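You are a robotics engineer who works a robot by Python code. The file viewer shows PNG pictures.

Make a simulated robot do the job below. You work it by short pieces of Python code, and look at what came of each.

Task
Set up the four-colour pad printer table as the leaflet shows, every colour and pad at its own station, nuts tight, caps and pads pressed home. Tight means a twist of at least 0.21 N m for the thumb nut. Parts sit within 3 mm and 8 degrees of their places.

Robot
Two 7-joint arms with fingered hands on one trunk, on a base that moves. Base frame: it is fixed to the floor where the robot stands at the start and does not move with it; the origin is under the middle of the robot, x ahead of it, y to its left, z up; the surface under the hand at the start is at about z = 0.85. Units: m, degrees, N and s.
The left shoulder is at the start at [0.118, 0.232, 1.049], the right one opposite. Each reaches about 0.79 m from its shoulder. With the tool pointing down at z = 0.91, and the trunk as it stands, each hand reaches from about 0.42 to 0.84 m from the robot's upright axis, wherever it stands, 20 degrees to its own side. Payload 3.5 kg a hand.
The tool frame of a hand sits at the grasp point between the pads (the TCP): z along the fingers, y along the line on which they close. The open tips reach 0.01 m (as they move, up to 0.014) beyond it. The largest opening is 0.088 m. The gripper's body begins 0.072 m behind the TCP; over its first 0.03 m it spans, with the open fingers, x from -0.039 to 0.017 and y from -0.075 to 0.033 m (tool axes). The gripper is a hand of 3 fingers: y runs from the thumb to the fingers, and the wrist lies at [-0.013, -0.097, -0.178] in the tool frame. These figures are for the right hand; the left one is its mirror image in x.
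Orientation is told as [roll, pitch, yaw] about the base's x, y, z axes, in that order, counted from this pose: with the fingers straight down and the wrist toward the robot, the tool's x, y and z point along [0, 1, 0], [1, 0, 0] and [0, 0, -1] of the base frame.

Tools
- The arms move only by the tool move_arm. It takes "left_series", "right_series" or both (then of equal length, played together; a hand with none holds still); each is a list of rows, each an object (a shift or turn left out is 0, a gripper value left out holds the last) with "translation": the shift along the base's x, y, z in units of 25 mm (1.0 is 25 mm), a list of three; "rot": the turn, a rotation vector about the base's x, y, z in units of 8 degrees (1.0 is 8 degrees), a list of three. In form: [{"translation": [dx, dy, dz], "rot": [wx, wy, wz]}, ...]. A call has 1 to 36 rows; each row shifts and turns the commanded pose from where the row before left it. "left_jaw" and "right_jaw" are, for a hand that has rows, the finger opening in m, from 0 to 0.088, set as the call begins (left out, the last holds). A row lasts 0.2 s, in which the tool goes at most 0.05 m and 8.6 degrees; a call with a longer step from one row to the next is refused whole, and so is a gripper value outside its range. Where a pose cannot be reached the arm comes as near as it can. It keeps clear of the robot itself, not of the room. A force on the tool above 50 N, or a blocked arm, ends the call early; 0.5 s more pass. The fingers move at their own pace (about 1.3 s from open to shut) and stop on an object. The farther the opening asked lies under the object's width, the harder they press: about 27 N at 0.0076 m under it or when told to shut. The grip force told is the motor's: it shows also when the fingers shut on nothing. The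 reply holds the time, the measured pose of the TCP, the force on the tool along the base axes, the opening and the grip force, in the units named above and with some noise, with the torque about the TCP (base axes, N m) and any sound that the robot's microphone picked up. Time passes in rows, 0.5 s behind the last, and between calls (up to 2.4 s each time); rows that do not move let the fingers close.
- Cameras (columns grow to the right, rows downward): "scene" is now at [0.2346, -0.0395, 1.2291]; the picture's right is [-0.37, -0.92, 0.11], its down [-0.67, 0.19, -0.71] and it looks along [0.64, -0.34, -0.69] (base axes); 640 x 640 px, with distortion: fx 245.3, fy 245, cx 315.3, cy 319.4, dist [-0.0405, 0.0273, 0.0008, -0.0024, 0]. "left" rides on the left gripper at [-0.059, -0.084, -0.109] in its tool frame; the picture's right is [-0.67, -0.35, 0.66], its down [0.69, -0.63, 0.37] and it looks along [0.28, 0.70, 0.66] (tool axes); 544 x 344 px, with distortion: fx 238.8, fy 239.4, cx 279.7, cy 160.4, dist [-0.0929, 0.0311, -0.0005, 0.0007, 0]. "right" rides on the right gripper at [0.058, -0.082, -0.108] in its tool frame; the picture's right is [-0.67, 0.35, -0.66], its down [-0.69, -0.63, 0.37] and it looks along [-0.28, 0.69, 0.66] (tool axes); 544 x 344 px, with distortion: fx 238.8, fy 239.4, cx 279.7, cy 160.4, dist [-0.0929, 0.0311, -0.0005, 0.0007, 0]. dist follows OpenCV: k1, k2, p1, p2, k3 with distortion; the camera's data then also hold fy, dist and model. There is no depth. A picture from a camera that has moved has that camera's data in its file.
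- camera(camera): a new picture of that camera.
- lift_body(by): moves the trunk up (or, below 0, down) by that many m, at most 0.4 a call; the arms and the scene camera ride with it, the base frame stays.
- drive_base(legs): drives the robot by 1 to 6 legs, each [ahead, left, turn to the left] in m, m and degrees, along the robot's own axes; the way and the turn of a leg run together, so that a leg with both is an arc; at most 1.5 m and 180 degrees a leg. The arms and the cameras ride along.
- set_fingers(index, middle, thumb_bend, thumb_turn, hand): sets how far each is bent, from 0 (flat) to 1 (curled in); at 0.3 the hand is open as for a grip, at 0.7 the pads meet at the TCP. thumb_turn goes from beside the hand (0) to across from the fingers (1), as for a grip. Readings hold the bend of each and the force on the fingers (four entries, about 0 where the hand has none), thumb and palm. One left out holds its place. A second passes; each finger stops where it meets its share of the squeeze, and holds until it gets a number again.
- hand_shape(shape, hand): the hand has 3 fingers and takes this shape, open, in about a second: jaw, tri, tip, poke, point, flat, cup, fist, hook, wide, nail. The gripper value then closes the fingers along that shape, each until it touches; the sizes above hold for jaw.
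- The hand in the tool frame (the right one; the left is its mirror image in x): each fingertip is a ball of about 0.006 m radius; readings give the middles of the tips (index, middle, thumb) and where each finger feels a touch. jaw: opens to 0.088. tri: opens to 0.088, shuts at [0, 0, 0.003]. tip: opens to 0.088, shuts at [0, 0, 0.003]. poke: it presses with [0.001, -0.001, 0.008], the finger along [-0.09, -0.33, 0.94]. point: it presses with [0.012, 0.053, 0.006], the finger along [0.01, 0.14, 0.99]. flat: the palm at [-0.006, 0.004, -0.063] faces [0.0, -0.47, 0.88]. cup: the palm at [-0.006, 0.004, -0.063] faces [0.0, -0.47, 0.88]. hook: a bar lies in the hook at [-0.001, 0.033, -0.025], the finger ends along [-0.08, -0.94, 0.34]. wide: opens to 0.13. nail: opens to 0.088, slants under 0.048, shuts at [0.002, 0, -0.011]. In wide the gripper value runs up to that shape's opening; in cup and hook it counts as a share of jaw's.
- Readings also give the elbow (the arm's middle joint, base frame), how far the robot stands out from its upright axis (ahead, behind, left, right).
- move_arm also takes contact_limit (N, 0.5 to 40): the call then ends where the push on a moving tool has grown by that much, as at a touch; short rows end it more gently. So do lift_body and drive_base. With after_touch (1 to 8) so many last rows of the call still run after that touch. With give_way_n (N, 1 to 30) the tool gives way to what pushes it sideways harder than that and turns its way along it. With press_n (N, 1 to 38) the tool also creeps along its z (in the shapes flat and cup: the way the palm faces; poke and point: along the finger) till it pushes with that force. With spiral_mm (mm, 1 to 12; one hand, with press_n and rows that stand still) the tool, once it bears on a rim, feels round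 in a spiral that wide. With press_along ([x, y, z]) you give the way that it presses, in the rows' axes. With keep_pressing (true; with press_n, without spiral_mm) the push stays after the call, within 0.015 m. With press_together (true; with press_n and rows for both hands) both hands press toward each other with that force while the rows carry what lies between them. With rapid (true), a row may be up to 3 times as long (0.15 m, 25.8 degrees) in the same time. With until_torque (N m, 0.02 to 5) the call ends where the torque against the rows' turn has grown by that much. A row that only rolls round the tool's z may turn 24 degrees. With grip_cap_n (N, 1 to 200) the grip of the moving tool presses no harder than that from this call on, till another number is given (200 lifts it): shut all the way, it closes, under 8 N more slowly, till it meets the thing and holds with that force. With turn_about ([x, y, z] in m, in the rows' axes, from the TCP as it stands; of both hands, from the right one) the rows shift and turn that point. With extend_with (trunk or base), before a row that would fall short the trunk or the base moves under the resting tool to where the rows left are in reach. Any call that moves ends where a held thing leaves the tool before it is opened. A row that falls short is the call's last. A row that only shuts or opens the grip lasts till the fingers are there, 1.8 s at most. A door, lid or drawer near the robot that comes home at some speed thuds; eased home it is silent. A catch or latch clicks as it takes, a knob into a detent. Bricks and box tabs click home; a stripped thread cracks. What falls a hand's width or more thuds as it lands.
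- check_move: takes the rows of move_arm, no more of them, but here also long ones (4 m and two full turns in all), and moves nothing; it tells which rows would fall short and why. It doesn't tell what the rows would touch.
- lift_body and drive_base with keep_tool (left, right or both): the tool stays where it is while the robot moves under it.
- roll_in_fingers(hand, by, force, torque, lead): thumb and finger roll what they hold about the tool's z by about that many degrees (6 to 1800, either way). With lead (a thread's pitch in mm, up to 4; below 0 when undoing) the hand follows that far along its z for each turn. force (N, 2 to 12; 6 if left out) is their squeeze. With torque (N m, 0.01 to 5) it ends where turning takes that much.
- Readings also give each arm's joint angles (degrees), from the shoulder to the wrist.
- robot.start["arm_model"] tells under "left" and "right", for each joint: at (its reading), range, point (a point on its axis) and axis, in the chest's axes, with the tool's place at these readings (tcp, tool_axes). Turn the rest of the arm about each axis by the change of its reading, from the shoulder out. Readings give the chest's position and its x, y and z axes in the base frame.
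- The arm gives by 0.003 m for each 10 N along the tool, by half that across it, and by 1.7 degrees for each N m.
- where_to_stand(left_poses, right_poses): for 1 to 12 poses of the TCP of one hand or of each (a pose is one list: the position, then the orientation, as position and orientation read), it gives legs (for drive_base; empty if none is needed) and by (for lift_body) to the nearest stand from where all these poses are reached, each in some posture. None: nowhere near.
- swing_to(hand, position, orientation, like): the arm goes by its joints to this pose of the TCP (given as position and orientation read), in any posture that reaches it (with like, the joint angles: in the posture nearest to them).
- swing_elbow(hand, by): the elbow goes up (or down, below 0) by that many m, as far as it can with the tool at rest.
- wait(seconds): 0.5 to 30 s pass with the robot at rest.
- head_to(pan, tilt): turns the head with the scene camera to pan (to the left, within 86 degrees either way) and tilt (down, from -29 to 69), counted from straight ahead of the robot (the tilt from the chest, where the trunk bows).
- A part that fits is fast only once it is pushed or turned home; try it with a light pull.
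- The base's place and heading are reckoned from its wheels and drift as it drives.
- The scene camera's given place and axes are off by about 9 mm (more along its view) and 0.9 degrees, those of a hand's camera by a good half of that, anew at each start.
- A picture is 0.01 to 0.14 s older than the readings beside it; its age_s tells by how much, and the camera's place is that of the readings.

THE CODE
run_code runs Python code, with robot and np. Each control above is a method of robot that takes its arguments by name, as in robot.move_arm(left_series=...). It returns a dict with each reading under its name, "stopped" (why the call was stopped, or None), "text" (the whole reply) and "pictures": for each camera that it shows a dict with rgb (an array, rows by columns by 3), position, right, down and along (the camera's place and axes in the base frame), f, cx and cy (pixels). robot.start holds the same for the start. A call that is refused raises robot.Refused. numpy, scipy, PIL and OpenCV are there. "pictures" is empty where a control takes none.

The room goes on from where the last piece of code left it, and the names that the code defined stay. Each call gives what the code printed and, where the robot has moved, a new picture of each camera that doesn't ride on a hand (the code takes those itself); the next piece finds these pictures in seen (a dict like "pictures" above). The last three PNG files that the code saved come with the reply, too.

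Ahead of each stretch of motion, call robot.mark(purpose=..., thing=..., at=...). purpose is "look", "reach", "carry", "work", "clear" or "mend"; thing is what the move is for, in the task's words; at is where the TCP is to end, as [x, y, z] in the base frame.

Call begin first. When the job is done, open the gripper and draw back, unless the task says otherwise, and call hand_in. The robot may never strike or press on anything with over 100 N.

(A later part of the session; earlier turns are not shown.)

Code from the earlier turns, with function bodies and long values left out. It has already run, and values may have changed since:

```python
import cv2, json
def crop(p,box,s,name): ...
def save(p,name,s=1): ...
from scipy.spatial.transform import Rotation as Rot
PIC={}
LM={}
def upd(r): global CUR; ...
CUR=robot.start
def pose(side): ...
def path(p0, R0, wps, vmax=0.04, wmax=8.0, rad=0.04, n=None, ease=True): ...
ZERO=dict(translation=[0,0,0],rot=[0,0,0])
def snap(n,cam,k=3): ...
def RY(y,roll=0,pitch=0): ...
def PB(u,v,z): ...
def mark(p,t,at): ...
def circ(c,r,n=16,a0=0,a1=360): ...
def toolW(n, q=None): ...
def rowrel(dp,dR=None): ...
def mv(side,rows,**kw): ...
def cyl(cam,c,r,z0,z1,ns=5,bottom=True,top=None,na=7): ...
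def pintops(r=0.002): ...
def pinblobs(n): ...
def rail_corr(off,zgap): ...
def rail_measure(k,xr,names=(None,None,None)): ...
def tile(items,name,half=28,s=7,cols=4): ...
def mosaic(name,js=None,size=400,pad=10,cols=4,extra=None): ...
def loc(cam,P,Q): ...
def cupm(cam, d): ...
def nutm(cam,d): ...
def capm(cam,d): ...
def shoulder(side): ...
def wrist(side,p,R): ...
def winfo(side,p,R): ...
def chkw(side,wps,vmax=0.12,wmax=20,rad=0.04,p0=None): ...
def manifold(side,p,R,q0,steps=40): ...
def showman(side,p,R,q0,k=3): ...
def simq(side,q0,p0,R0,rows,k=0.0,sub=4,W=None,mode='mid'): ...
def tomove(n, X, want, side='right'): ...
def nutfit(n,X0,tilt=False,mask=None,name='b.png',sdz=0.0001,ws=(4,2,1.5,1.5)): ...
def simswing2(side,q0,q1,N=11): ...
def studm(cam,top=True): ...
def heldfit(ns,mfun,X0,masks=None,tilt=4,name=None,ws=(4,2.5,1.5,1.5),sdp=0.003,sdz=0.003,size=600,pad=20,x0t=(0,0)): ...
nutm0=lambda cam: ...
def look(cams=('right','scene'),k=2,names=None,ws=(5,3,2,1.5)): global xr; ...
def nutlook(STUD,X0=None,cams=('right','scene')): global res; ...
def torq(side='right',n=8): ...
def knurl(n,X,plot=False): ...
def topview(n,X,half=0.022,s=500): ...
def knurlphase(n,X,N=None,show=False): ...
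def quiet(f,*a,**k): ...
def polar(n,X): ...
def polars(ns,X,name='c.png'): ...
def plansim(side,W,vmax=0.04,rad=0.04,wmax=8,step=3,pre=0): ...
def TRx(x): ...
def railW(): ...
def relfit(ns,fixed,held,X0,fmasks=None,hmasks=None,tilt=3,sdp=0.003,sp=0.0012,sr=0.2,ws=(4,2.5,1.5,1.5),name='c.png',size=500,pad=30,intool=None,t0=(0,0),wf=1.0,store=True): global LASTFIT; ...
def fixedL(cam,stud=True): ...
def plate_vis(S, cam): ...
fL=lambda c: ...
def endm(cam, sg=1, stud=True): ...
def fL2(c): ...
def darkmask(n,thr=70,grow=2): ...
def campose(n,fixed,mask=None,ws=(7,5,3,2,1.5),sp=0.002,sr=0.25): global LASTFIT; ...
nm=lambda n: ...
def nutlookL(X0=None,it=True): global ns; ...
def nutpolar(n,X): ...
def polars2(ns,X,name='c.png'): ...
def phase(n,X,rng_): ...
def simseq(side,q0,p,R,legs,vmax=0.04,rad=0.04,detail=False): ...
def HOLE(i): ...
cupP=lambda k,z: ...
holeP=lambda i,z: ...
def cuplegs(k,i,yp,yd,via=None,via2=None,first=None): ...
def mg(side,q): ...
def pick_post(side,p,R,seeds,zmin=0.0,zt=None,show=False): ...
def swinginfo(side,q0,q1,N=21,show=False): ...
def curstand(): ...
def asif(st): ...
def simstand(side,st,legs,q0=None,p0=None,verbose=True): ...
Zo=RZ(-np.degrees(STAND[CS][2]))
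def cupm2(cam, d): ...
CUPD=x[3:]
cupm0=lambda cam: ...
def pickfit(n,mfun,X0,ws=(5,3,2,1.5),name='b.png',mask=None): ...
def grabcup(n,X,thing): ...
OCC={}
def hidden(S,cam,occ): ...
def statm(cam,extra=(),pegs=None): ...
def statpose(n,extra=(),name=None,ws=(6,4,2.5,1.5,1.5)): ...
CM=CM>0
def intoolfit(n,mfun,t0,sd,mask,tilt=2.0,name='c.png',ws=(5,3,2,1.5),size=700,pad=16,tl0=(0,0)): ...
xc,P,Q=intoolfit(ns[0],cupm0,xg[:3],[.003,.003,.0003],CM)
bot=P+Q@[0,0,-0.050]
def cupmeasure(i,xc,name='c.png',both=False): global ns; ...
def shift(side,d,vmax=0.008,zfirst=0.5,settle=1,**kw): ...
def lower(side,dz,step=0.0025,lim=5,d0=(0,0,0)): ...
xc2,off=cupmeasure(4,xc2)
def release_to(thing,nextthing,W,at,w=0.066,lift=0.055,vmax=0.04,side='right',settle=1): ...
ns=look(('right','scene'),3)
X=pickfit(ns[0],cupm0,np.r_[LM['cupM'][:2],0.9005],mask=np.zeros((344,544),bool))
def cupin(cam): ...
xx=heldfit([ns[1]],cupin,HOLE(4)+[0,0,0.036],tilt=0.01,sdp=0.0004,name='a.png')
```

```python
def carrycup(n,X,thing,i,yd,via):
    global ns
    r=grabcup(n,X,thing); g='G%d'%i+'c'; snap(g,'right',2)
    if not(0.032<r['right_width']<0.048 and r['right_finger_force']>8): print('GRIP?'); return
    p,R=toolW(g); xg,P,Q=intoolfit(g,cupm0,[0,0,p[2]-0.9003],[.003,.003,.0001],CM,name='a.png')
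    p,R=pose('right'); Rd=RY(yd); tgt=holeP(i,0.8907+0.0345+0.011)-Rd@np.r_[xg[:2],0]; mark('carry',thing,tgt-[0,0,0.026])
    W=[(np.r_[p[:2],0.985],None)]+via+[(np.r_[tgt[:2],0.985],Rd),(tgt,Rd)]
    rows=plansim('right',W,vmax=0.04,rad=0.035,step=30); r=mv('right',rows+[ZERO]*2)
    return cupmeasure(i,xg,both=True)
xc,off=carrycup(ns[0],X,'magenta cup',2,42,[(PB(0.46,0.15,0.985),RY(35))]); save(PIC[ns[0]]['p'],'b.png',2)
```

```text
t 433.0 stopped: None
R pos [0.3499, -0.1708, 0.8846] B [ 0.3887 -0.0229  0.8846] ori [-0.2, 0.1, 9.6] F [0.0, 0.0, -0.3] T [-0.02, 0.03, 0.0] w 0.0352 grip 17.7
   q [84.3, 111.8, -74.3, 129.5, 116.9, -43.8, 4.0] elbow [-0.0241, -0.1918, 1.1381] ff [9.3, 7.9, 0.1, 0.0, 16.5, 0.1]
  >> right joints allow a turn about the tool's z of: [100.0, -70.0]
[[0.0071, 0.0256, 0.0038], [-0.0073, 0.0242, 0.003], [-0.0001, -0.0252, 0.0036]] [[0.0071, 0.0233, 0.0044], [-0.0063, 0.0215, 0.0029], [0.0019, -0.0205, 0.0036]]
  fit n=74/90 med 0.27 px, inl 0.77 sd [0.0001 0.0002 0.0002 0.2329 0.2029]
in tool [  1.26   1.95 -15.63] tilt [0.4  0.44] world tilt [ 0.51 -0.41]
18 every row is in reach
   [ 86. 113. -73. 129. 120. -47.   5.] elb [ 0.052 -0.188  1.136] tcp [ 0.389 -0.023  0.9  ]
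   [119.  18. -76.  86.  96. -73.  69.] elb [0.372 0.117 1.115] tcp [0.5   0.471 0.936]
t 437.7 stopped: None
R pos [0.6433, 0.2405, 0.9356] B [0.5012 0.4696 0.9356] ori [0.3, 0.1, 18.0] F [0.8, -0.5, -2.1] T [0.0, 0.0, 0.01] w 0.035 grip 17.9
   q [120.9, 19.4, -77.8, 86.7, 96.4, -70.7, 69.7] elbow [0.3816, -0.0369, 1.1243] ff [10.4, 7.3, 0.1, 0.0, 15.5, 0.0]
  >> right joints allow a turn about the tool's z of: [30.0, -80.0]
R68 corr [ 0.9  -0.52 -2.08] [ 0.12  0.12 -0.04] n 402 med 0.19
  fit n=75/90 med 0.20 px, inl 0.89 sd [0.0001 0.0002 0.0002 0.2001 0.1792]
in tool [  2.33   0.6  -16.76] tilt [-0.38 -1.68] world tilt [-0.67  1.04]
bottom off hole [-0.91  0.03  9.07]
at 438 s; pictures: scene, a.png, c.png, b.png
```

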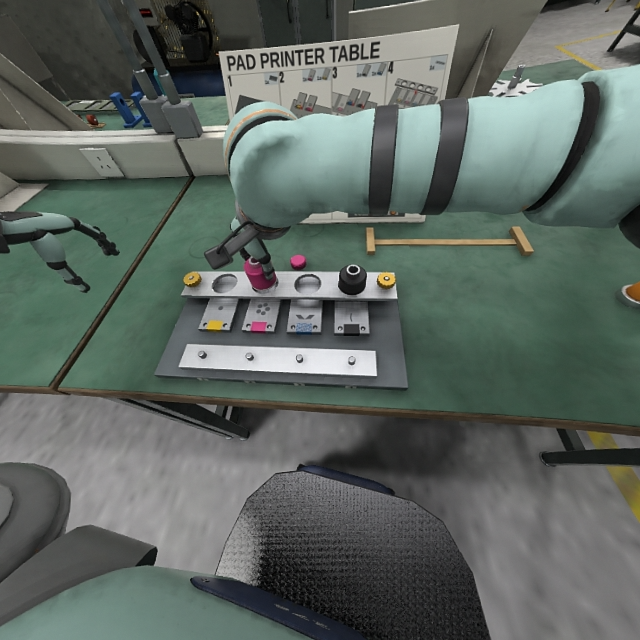

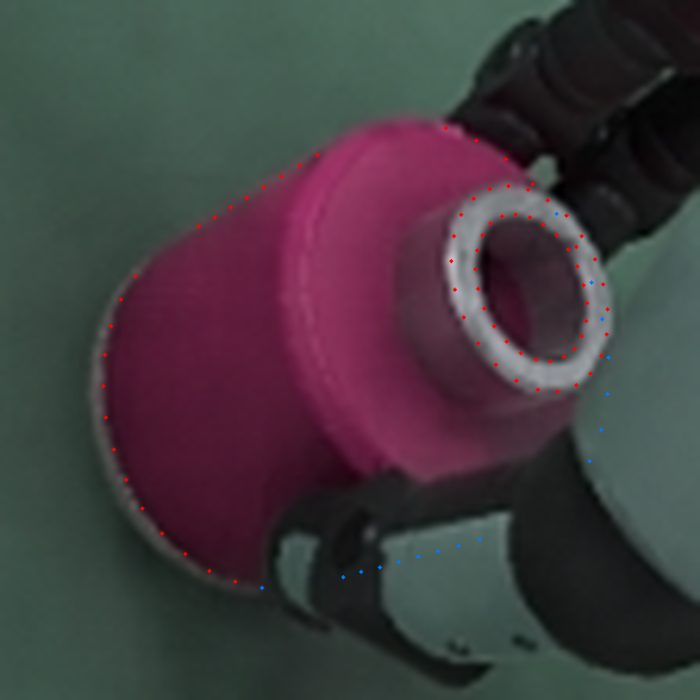

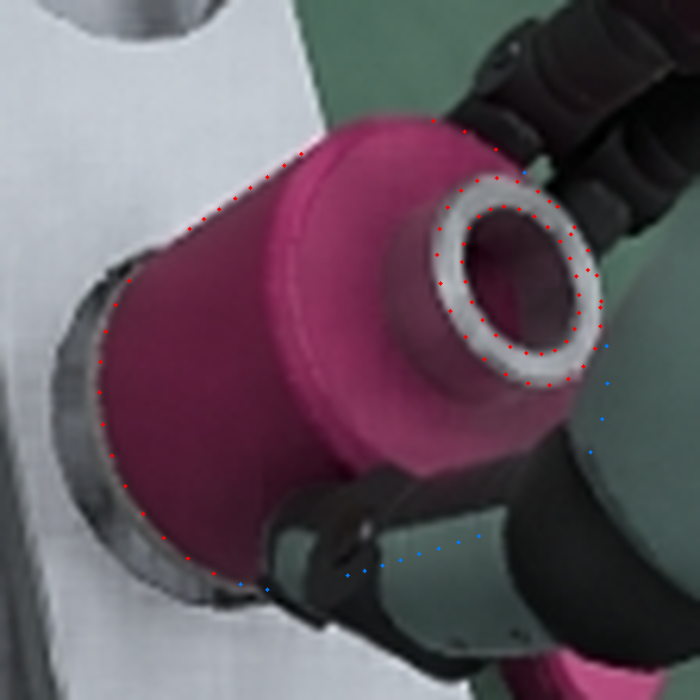

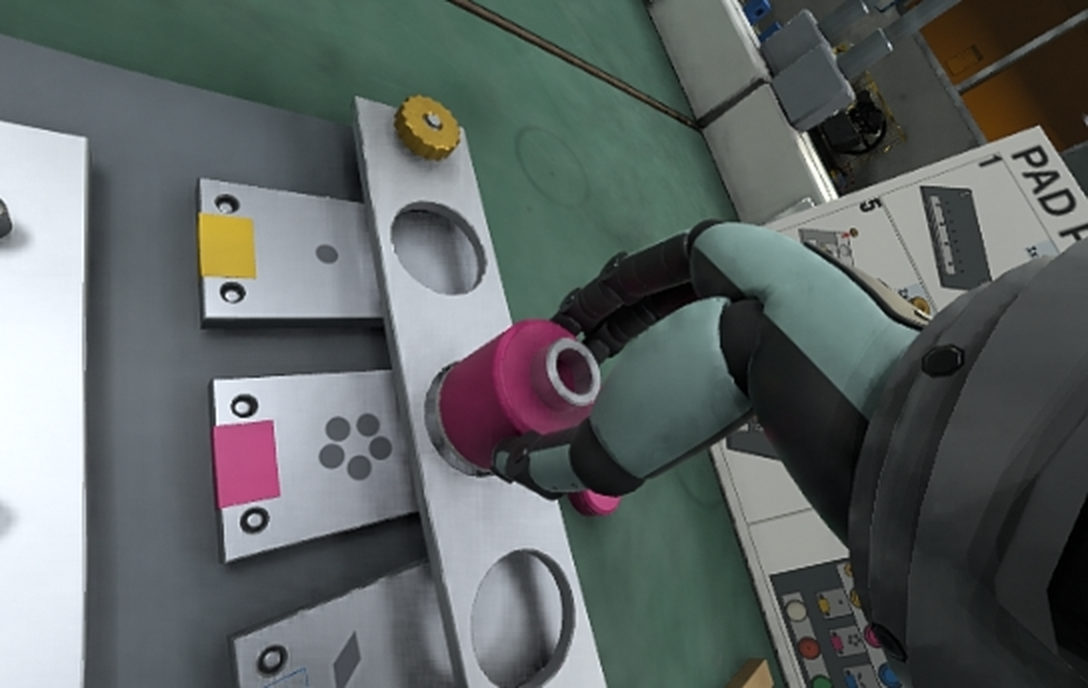

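```python
def seatcup(i,xc,off):
    r=shift('right',Zo@(np.array([0,0,0.0035])-off),vmax=0.005,settle=0)
    xc,off=cupmeasure(i,xc,name=None)
    if np.hypot(*off[:2])>1.5e-3:
        r=shift('right',Zo@(np.array([0,0,0.0025])-off),vmax=0.005,settle=0); xc,off=cupmeasure(i,xc,name=None)
    z0=CUR['right_position'][2]
    r=lower('right',off[2]+0.0156+0.002,d0=-Zo@np.r_[off[:2],0]*0.8); print('sank %.1f of %.1f'%((z0-r['right_position'][2])*1000,(off[2]+0.0145)*1000))
    snap('Z','right',1); crop(PIC['Z']['p'],(160,110,360,290),4,'c.png'); return (z0-r['right_position'][2])>off[2]+0.010
ok=seatcup(2,xc,off); print(ok)
```

```text
t 438.4 stopped: None
R pos [0.6428, 0.2404, 0.9302] B [0.5007 0.4693 0.9302] ori [0.3, 0.1, 18.0] F [-0.4, 0.2, -0.3] T [-0.01, 0.0, -0.03] w 0.035 grip 17.8
   q [120.4, 19.1, -78.1, 86.7, 95.7, -70.4, 69.8] elbow [0.3871, -0.0358, 1.1218] ff [10.4, 7.2, 0.0, 0.1, 15.6, 0.1]
  >> right joints allow a turn about the tool's z of: [30.0, -80.0]
R69 corr [ 0.78 -0.09 -1.05] [-0.06 -0.02 -0.11] n 395 med 0.22
  fit n=74/90 med 0.19 px, inl 0.86 sd [0.0001 0.0002 0.0002 0.1992 0.1692]
in tool [  2.38   0.53 -16.86] tilt [-0.34 -1.71] world tilt [-0.65  1.2 ]
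bottom off hole [-0.46 -0.47  4.61]
t 441.2 stopped: stopped in row 9 (right hand): the force on the tool changed by as much as was asked; the commanded pose now lies on the row's line, as far along as the tool got
R pos [0.6438, 0.2408, 0.9118] B [0.5015 0.4701 0.9118] ori [0.4, 0.1, 18.1] F [0.5, 0.1, 0.6] T [0.02, -0.01, 0.0] w 0.0346 grip 15.7
   q [118.6, 18.6, -79.2, 87.1, 92.8, -69.1, 70.5] elbow [0.3839, -0.0364, 1.1118] ff [10.1, 7.6, 0.1, 0.0, 14.9, 0.0]
  >> right joints allow a turn about the tool's z of: [40.0, -80.0]
  >> stopped in row 9 (right hand): the force on the tool changed by as much as was asked; the commanded pose now lies on the row's line, as far along as the tool got
sank 18.4 of 19.1
True
at 441 s; pictures: scene, c.png
```

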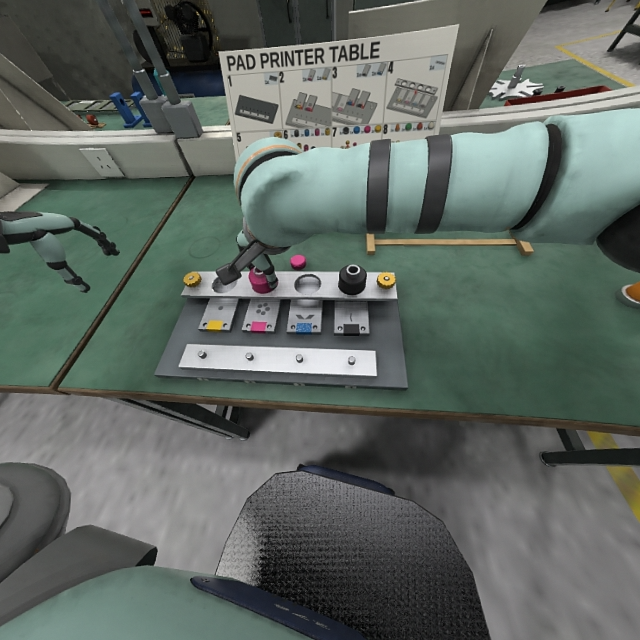

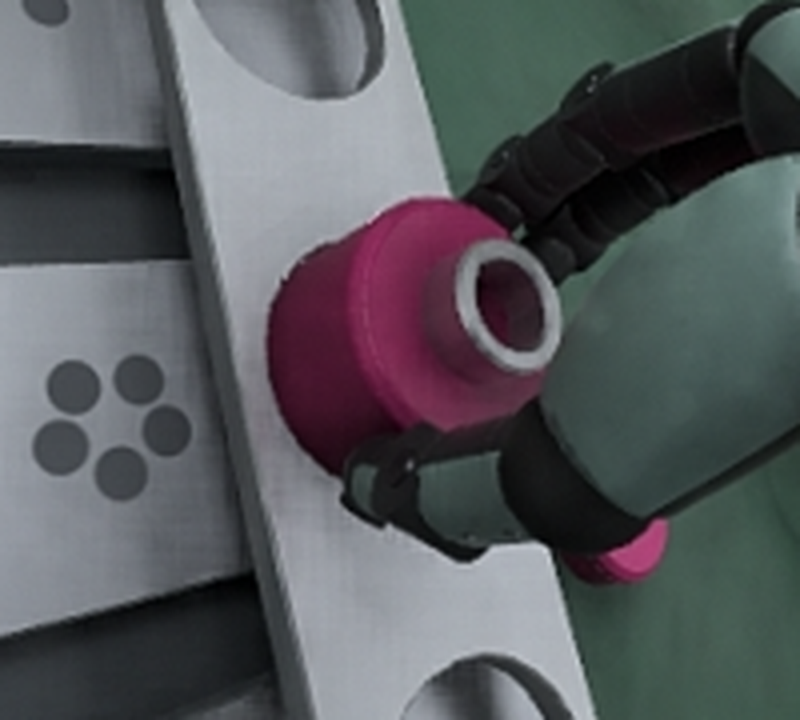

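```python
OCC['cup2']=(HOLE(2)[:2],0.025,0.89,0.93)
r=release_to('magenta cup','yellow cup',[(PB(0.49,0.10,0.975),RY(8)),(cupP('cupY',0.96)+[0,0,0],RY(-25)),(cupP('cupY',0.945),RY(-25))],cupP('cupY',0.884),lift=0.06,vmax=0.045)
ns=look(('right','scene'),3); X=pickfit(ns[0],cupm0,np.r_[LM['cupY'][:2],0.9005],mask=np.zeros((344,544),bool))
statpose(ns[1]); xx=heldfit([ns[1]],cupin,HOLE(2)+[0,0,0.036],tilt=0.01,sdp=0.0004,name=None); print('placed',(xx[:3]-HOLE(2))*1000,xx[2]); save(PIC[ns[0]]['p'],'a.png',2.5)
```

```text
20 every row is in reach
   [120.  19. -78.  87.  95. -70.  70.] elb [0.372 0.117 1.119] tcp [0.5   0.471 0.928]
   [104. 119. -89. 109. 104. -63.  51.] elb [ 0.017 -0.181  1.135] tcp [ 0.395 -0.237  0.945]
t 447.7 stopped: None
R pos [0.2739, -0.372, 0.9439] B [ 0.396  -0.2379  0.9439] ori [-0.3, -0.4, -48.4] F [0.3, -0.4, -0.2] T [-0.04, 0.01, 0.01] w 0.0685 grip 0.0
   q [104.3, 118.9, -89.9, 108.8, 102.8, -62.4, 51.0] elbow [-0.0545, -0.1749, 1.1359] ff [0.0, 0.0, 0.0, 0.0, 0.1, 0.1]
  >> right joints allow a turn about the tool's z of: [80.0, -60.0]
  fit n=89/90 med 0.19 px, inl 0.87 sd [0.     0.0001 0.     0.001  0.001 ]
part [ 0.3984 -0.2315  0.9005] in tool [-0.2 -1.9 43.3]
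P70 corr [ 0.05  0.29 -1.35] [-0.1   0.03 -0.12] n 769 med 0.16
  fit n=71/72 med 0.16 px, inl 0.96 sd [0.0005 0.0001 0.0004 0.01   0.01  ]
placed [ 0.2081  0.2673 35.6944] 0.9262944012704593
at 448 s; pictures: scene, b.png, a.png
```

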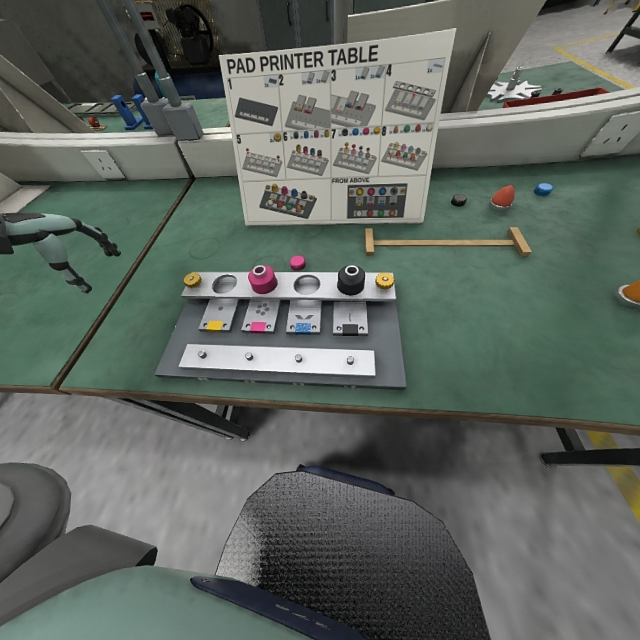

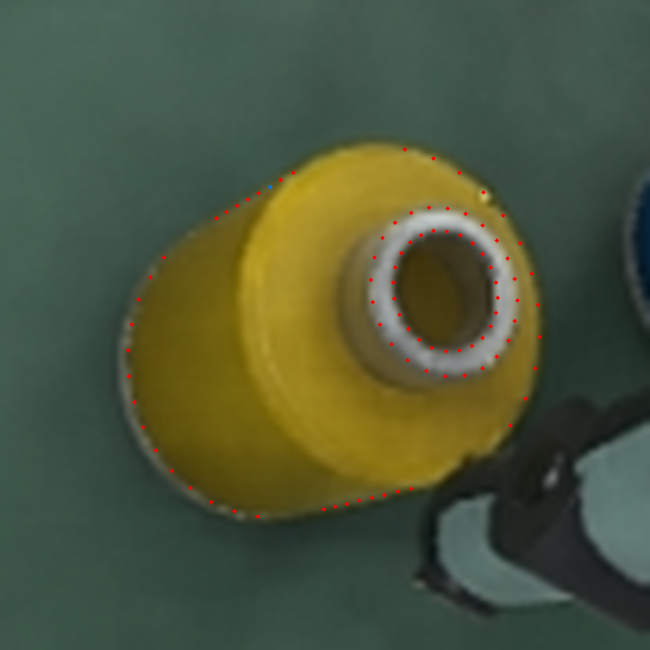

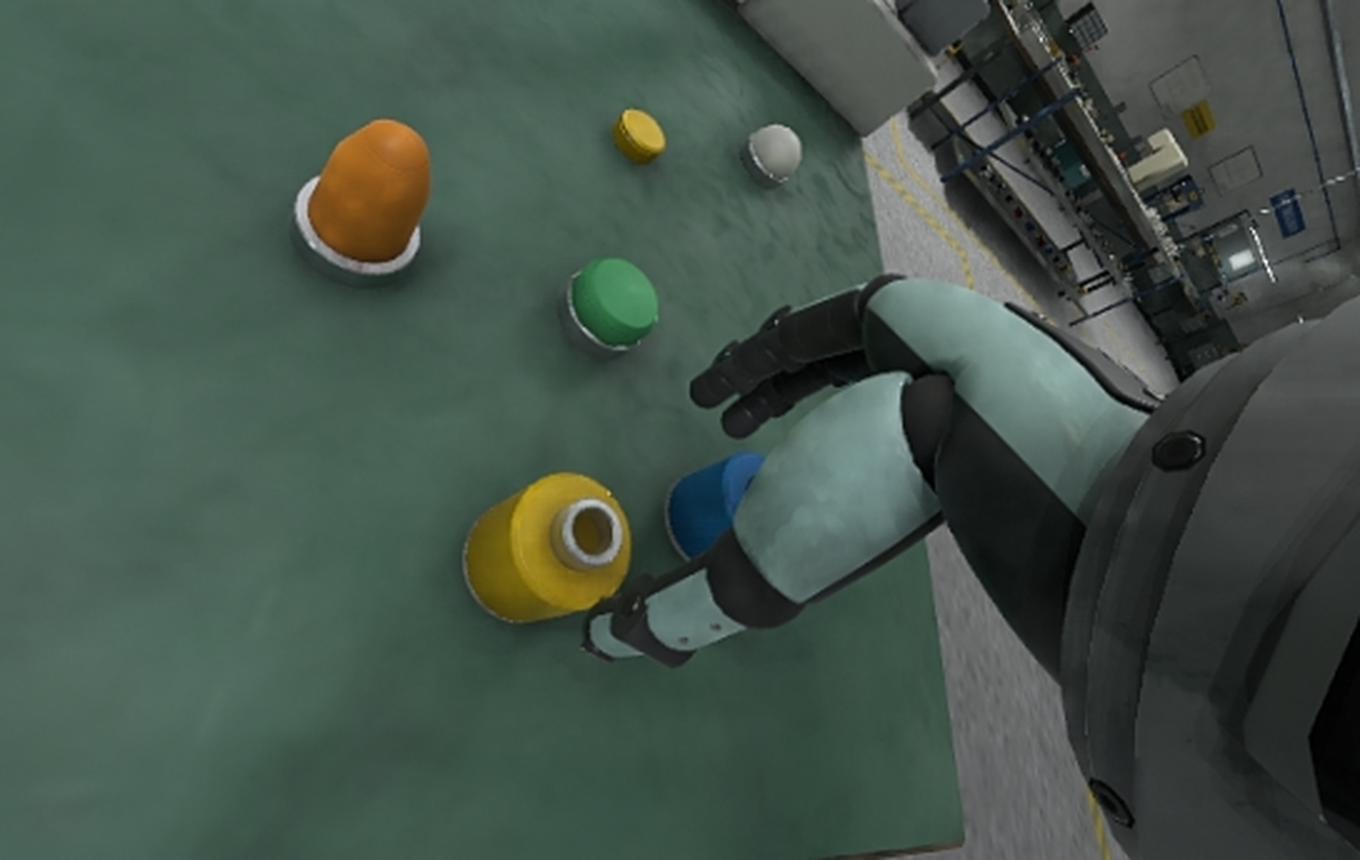

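```python
xc,off=carrycup(ns[0],X,'yellow cup',1,45,[(PB(0.50,0.10,0.99),RY(10))]); save(PIC[ns[0]]['p'],'b.png',2)
```

```text
t 450.7 stopped: None
R pos [0.2742, -0.3698, 0.8837] B [ 0.3954 -0.2358  0.8837] ori [-0.3, -0.4, -48.4] F [0.7, -0.4, -0.4] T [-0.01, 0.01, 0.02] w 0.0352 grip 15.4
   q [98.0, 117.5, -94.8, 111.3, 91.7, -50.1, 54.4] elbow [-0.0521, -0.1784, 1.1334] ff [6.2, 7.9, 0.1, 0.0, 14.0, 0.0]
  >> right joints allow a turn about the tool's z of: [90.0, -60.0]
[[0.0079, 0.0233, 0.0026], [-0.0078, 0.0233, 0.003], [-0.0001, -0.0268, 0.0026]] [[0.0067, 0.0199, 0.0034], [-0.0071, 0.0197, 0.0025], [0.0002, -0.0241, 0.0028]]
  fit n=62/90 med 0.20 px, inl 0.89 sd [0.0001 0.0001 0.0001 0.1849 0.1613]
in tool [ -2.47  -0.97 -16.5 ] tilt [0.24 0.27] world tilt [-0.07  0.04]
25 every row is in reach
   [ 99. 118. -93. 111.  95. -53.  53.] elb [ 0.021 -0.185  1.134] tcp [ 0.395 -0.236  0.9  ]
   [123.   3. -75.  66.  99. -70.  61.] elb [0.357 0.2   1.111] tcp [0.501 0.551 0.936]
t 457.6 stopped: None
R pos [0.6757, 0.3173, 0.9357] B [0.5015 0.553  0.9357] ori [-0.1, 0.5, 21.4] F [-0.4, 0.4, -2.1] T [0.0, 0.0, -0.02] w 0.0343 grip 15.0
   q [118.2, 1.3, -66.8, 65.8, 93.6, -78.8, 61.4] elbow [0.4079, 0.0467, 1.0862] ff [6.8, 8.4, 0.0, 0.0, 14.8, 0.0]
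  >> right joints allow a turn about the tool's z of: [0.0, -40.0]
R71 corr [ 2.29  0.48 -0.13] [-0.17  0.25 -0.18] n 193 med 0.16
  fit n=61/90 med 0.23 px, inl 0.85 sd [0.0001 0.0002 0.0003 0.2012 0.1944]
in tool [ -3.59  -0.7  -16.32] tilt [0.64 1.69] world tilt [ 1.87 -0.97]
bottom off hole [0.44 1.76 9.74]
at 458 s; pictures: scene, a.png, c.png, b.png
```

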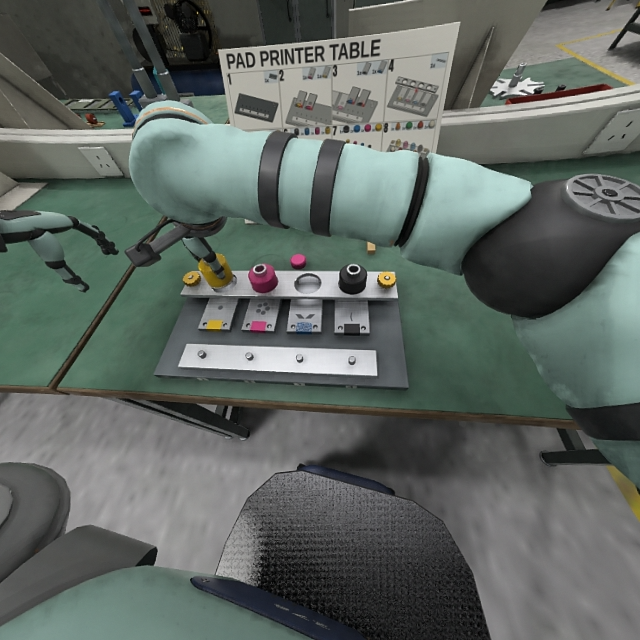

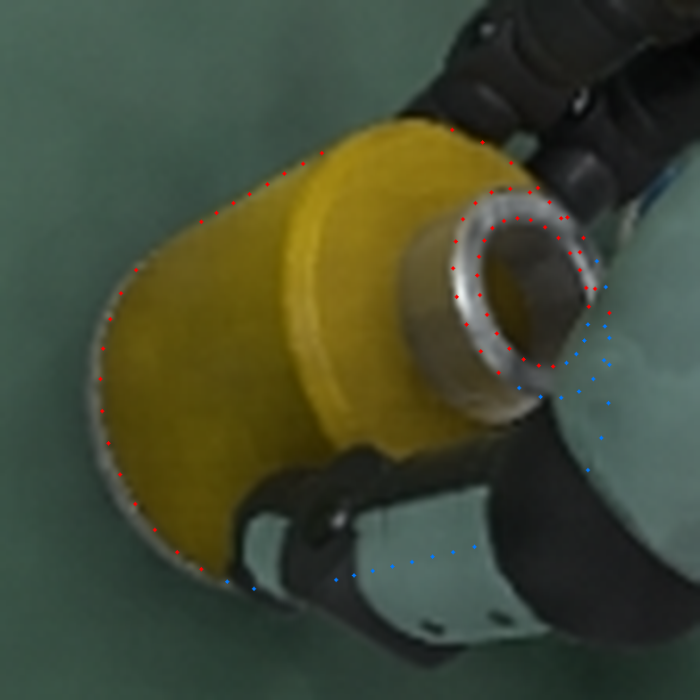

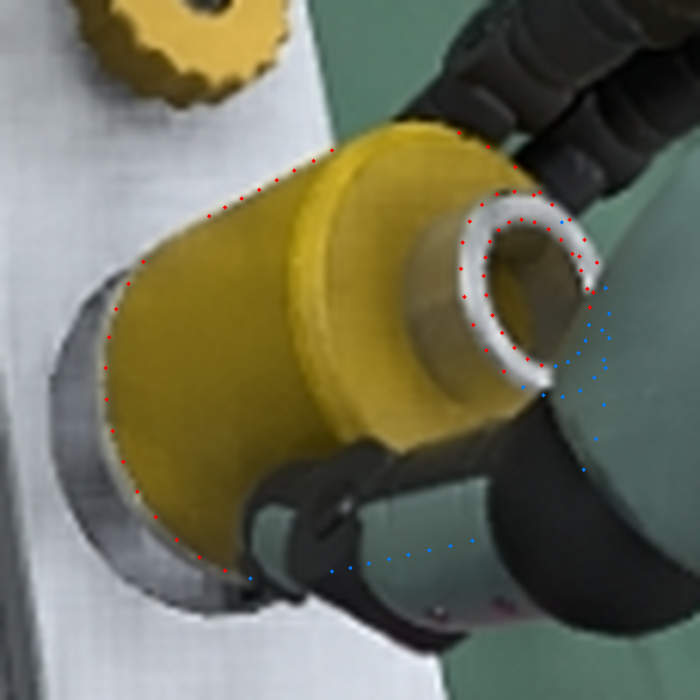

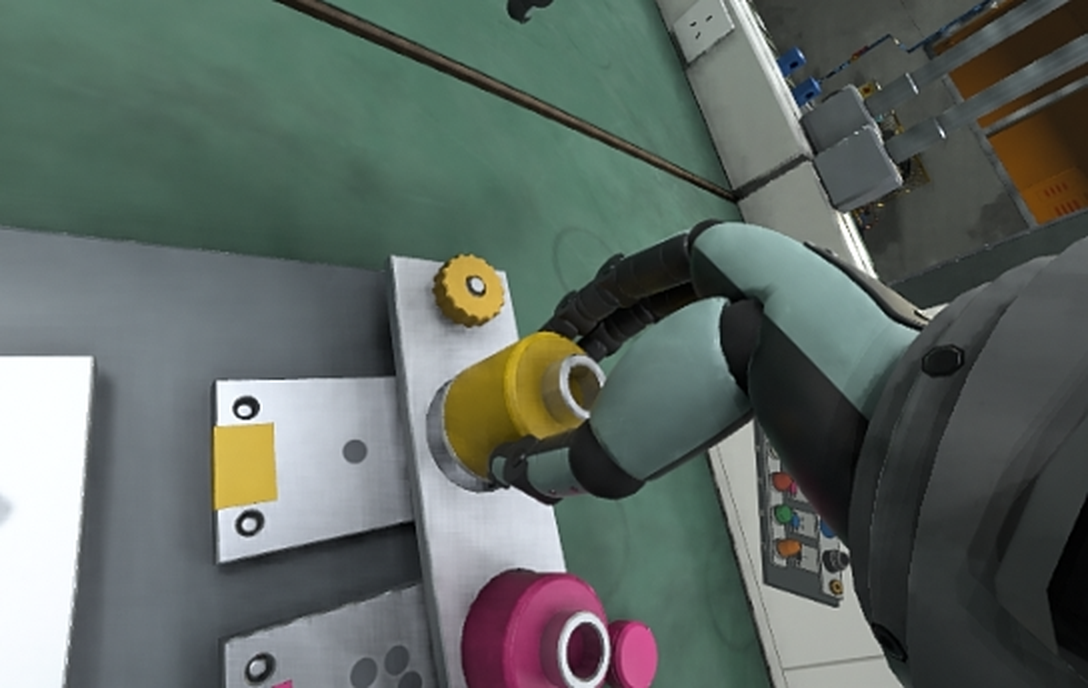

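```python
ok=seatcup(1,xc,off); print(ok)
```

```text
t 458.4 stopped: None
R pos [0.674, 0.3136, 0.9308] B [0.5013 0.5489 0.9308] ori [-0.1, 0.5, 21.4] F [0.4, -0.3, -0.5] T [0.01, 0.0, 0.0] w 0.0347 grip 16.2
   q [117.5, 1.8, -67.3, 67.1, 92.9, -78.5, 62.0] elbow [0.4088, 0.0432, 1.0807] ff [7.4, 8.1, 0.0, 0.0, 15.1, 0.1]
  >> right joints allow a turn about the tool's z of: [10.0, -40.0]
R72 corr [ 2.37  0.03 -0.81] [ 0.06  0.16 -0.18] n 201 med 0.19
  fit n=59/90 med 0.20 px, inl 0.93 sd [0.0001 0.0002 0.0002 0.1914 0.1826]
in tool [ -3.11  -0.99 -16.49] tilt [0.32 1.4 ] world tilt [ 1.34 -1.03]
bottom off hole [-1.68 -0.94  4.57]
t 459.0 stopped: None
R pos [0.6752, 0.3162, 0.9276] B [0.5015 0.5517 0.9276] ori [0.0, 0.5, 21.4] F [0.5, 0.2, -0.8] T [-0.01, 0.0, -0.01] w 0.0347 grip 16.0
   q [117.4, 1.4, -67.4, 66.4, 92.7, -78.2, 61.7] elbow [0.4068, 0.0478, 1.0806] ff [7.3, 8.1, 0.1, 0.0, 15.1, 0.1]
  >> right joints allow a turn about the tool's z of: [0.0, -40.0]
R73 corr [ 1.54  0.71 -1.64] [-0.09  0.11 -0.2 ] n 198 med 0.19
  fit n=57/90 med 0.27 px, inl 0.70 sd [0.0002 0.0003 0.0003 0.2718 0.2114]
in tool [ -1.2   -4.47 -19.9 ] tilt [1.87 3.29] world tilt [ 3.56 -2.03]
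bottom off hole [-6.09  1.09  5.55]
t 460.2 stopped: stopped in row 3 (right hand): the force on the tool changed by as much as was asked; the commanded pose now lies on the row's line, as far along as the tool got
R pos [0.6803, 0.3151, 0.9268] B [0.5066 0.5527 0.9268] ori [0.0, 0.4, 21.6] F [-3.2, 1.1, 0.8] T [-0.01, 0.04, 0.01] w 0.0347 grip 16.2
   q [117.1, 0.6, -67.1, 64.4, 92.7, -77.8, 60.0] elbow [0.4069, 0.0468, 1.0772] ff [6.0, 7.6, 0.0, 0.1, 16.0, 0.0]
  >> right joints allow a turn about the tool's z of: [0.0, -40.0]
  >> stopped in row 3 (right hand): the force on the tool changed by as much as was asked; the commanded pose now lies on the row's line, as far along as the tool got
sank 0.8 of 20.0
False
at 460 s; pictures: scene, c.png
```

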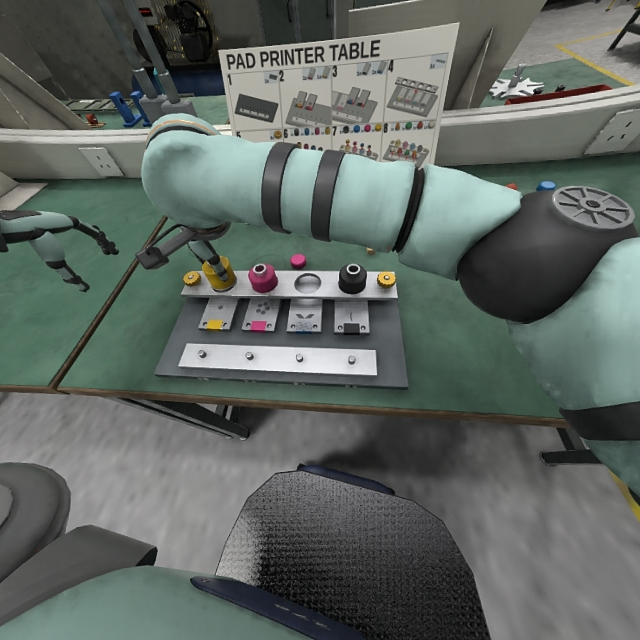

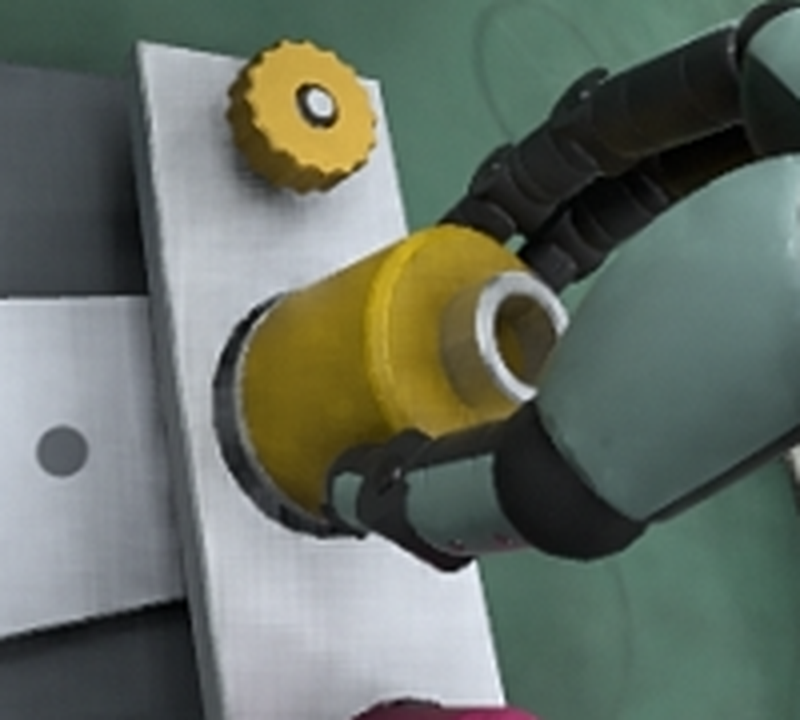

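```python
CM=np.zeros((344,544),np.uint8); cv2.fillPoly(CM,[np.array([(240,224),(250,218),(262,215),(270,216),(292,208),(295,198),(300,189),(308,178),(330,160),(340,260),(236,262)])],1); CM=CM>0
def cupmeasure(i,xc,name='c.png',both=False,z=None):
    global ns
    ns=look(('right','scene') if both else ('right',),2); p,R=toolW(ns[0]); ex=[(p[:2],0.027,p[2]-0.036,p[2]+0.02)]
    statpose(ns[0],ex)
    x,P,Q=intoolfit(ns[0],cupm0,np.r_[xc[:2],ZC if z is None else z],[.002,.002,.00002],CM,name=name,tl0=xc[3:])
    bot=P+Q@[0,0,-0.050]; off=bot-HOLE(i); print('bottom off hole',(off*1000).round(2)); return x,off
ZC=-0.0165
xc,off=cupmeasure(1,np.array([-0.0031,-0.001,-0.0165,0.3,1.4]))
```

```text
R74 corr [ 0.87  1.25 -1.26] [-0.17  0.22 -0.23] n 190 med 0.18
  fit n=55/90 med 0.21 px, inl 0.85 sd [0.0001 0.0001 0.     0.1704 0.1856]
in tool [ -3.45  -1.9  -16.5 ] tilt [0.58 2.96] world tilt [ 2.4  -2.15]
bottom off hole [2.54 0.07 0.99]
at 460 s; pictures: c.png
```

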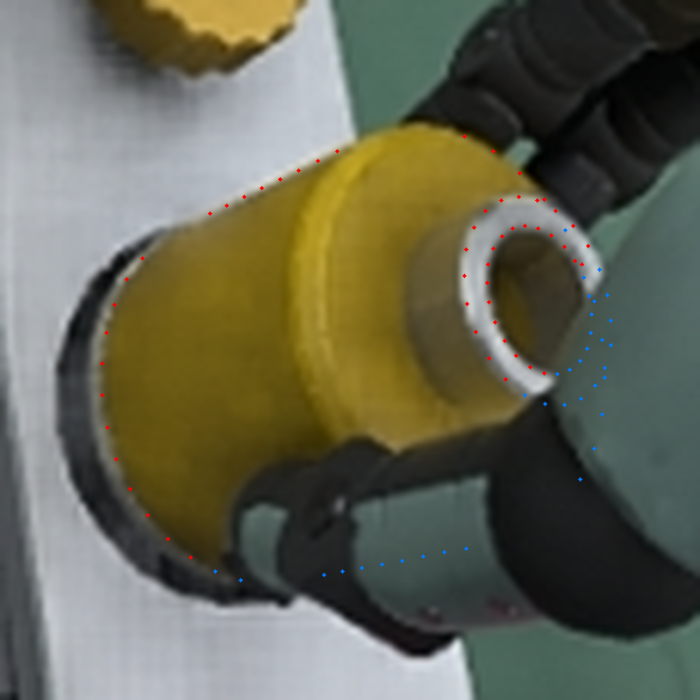

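```python
p,R=pose('right'); mark('mend','yellow cup',p+[-0.0036,0.0005,-0.015])
dR=Rot.from_rotvec(np.radians([-1.0,-1.4,0])).as_matrix()
r=mv('right',[rowrel([-0.001,0,0.0012]),rowrel([-0.0026,0.0005,0.0003],dR),ZERO])
xc,off=cupmeasure(1,xc)
```

```text
t 461.1 stopped: None
R pos [0.6779, 0.3143, 0.927] B [0.5047 0.551  0.927 ] ori [-1.1, -0.6, 21.4] F [0.6, 0.1, -1.0] T [0.02, 0.03, 0.01] w 0.0342 grip 15.8
   q [117.2, 1.6, -67.9, 67.4, 90.8, -77.6, 62.2] elbow [0.4105, 0.0441, 1.0782] ff [6.8, 10.0, 0.1, 0.1, 16.4, 0.0]
  >> right joints allow a turn about the tool's z of: [0.0, -40.0]
R75 corr [ 2.45  1.04 -1.74] [-0.28  0.16 -0.26] n 189 med 0.23
  fit n=52/90 med 0.27 px, inl 0.85 sd [0.0001 0.0001 0.     0.1875 0.2293]
in tool [ -4.48  -1.16 -16.5 ] tilt [0.37 2.33] world tilt [ 0.38 -0.98]
bottom off hole [ 2.37 -1.89  0.87]
at 461 s; pictures: scene, c.png
```

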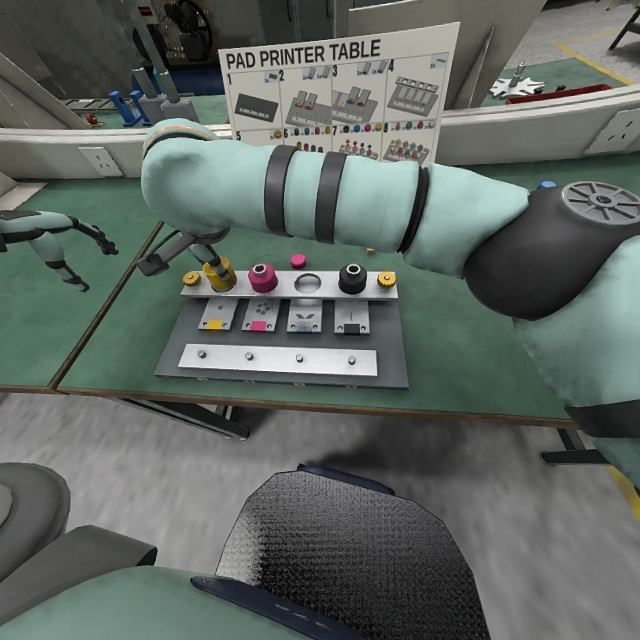

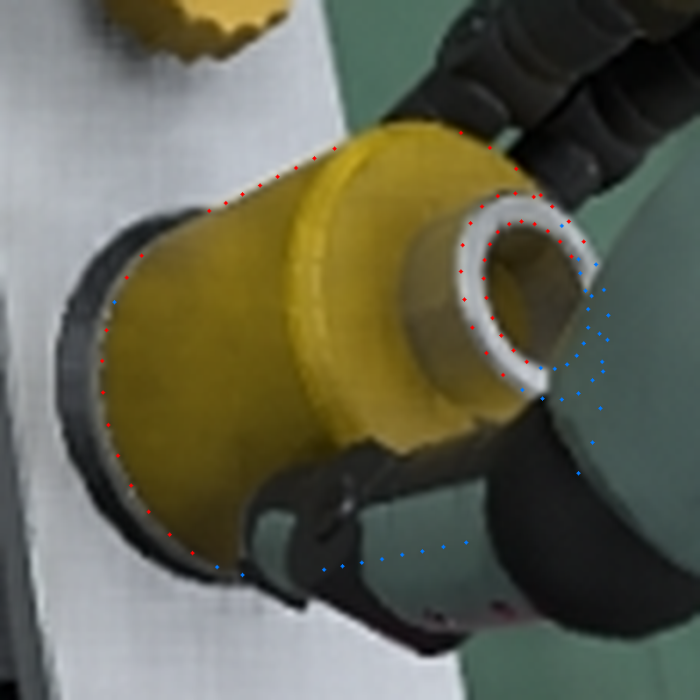

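```python
r=mv('right',[rowrel(Zo@np.array([-0.0021,0.0017,0.0008]))])
xc,off=cupmeasure(1,xc)
if np.hypot(*off[:2])<1.2e-3:
    z0=CUR['right_position'][2]; mark('carry','yellow cup',np.array(CUR['right_position'])-[0,0,0.016])
    r=lower('right',off[2]+0.0156+0.002,d0=-Zo@np.r_[off[:2],0]*0.6); print('sank %.1f of %.1f'%((z0-r['right_position'][2])*1000,(off[2]+0.0145)*1000))
    snap('Z','right',1); crop(PIC['Z']['p'],(160,110,360,290),4,'b.png')
```

```text
t 461.6 stopped: None
R pos [0.6735, 0.3159, 0.9285] B [0.5    0.5508 0.9285] ori [-1.1, -0.6, 21.4] F [0.2, -0.6, -0.9] T [0.01, 0.0, 0.01] w 0.0342 grip 15.1
   q [117.4, 1.7, -67.9, 68.2, 90.8, -77.9, 63.2] elbow [0.4056, 0.0431, 1.0831] ff [5.8, 8.9, 0.0, 0.1, 14.2, 0.0]
  >> right joints allow a turn about the tool's z of: [0.0, -40.0]
R76 corr [ 2.62 -0.31 -0.14] [-0.26  0.3  -0.18] n 190 med 0.19
  fit n=47/90 med 0.28 px, inl 0.74 sd [0.0001 0.0001 0.     0.1966 0.2365]
in tool [ -3.5   -1.67 -16.5 ] tilt [4.05 5.13] world tilt [ 4.96 -2.27]
bottom off hole [-4.8   1.15  2.19]
at 462 s; pictures: scene, c.png
```

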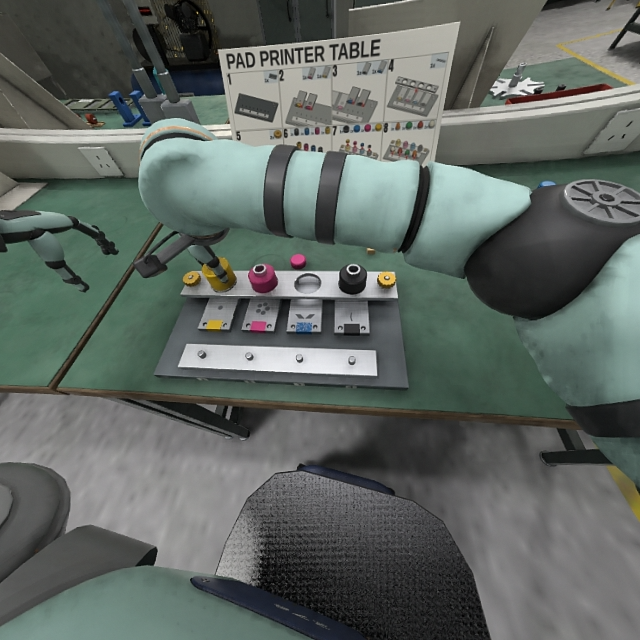

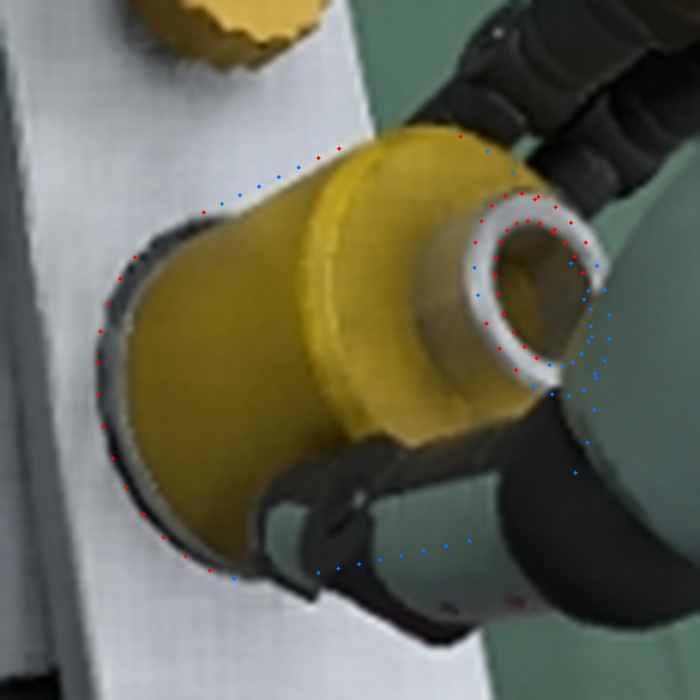

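```python
x,P,Q=intoolfit(ns[0],cupm0,np.array([-0.0045,-0.0012,ZC]),[.002,.002,.00002],CM,tl0=(0.37,2.33),ws=(1.5,1.2,1.2))
off=P+Q@[0,0,-0.050]-HOLE(1); print(off*1000); xc=x
```

```text
fit n=54/90 med 0.16 px, inl 0.91 sd [0.0001 0.0001 0.     0.1696 0.179 ]
in tool [ -3.82  -1.37 -16.5 ] tilt [0.11 0.93] world tilt [-0.27  0.11]
[ 0.1782 -1.1106  1.9752]
at 462 s; pictures: c.png
```

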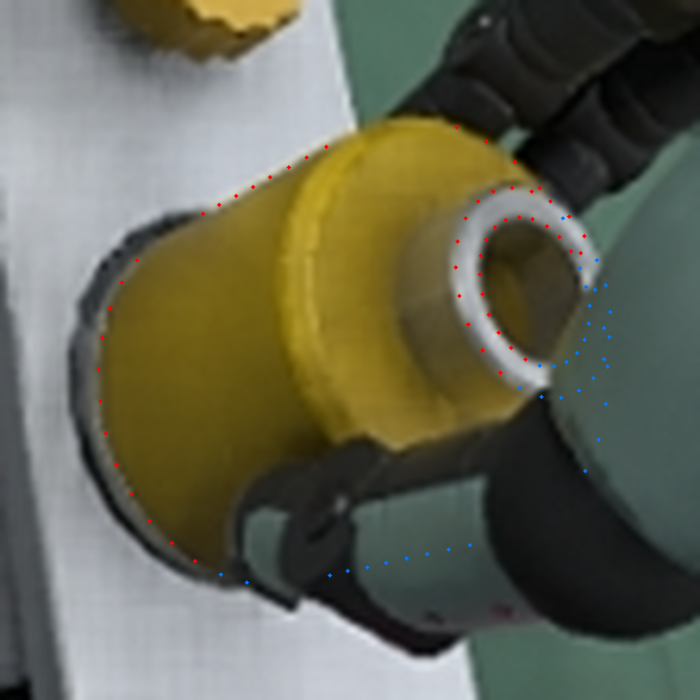

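```python
z0=CUR['right_position'][2]; mark('carry','yellow cup',np.array(CUR['right_position'])-[0,0,0.016])
rows=[rowrel(Zo@np.array([-0.0001,0.0009,-0.0005]))]+[rowrel([0,0,-0.0024])]*8
r=mv('right',rows,contact_limit=5); print('sank %.1f of %.1f'%((z0-r['right_position'][2])*1000,(off[2]+0.0145)*1000))
snap('Z','right',1); crop(PIC['Z']['p'],(160,110,360,290),4,'b.png')
```

```text
t 464.2 stopped: stopped in row 9 (right hand): the force on the tool changed by as much as was asked; the commanded pose now lies on the row's line, as far along as the tool got
R pos [0.6747, 0.3177, 0.911] B [0.5004 0.5529 0.911 ] ori [-1.1, -0.5, 21.4] F [-0.1, -0.1, 0.3] T [0.04, 0.02, 0.0] w 0.0344 grip 16.2
   q [115.7, 1.2, -69.0, 68.4, 88.8, -76.6, 63.3] elbow [0.4086, 0.0418, 1.0723] ff [7.0, 9.4, 0.0, 0.0, 15.9, 0.0]
  >> right joints allow a turn about the tool's z of: [10.0, -50.0]
  >> stopped in row 9 (right hand): the force on the tool changed by as much as was asked; the commanded pose now lies on the row's line, as far along as the tool got
sank 17.5 of 16.5
at 464 s; pictures: scene, b.png
```

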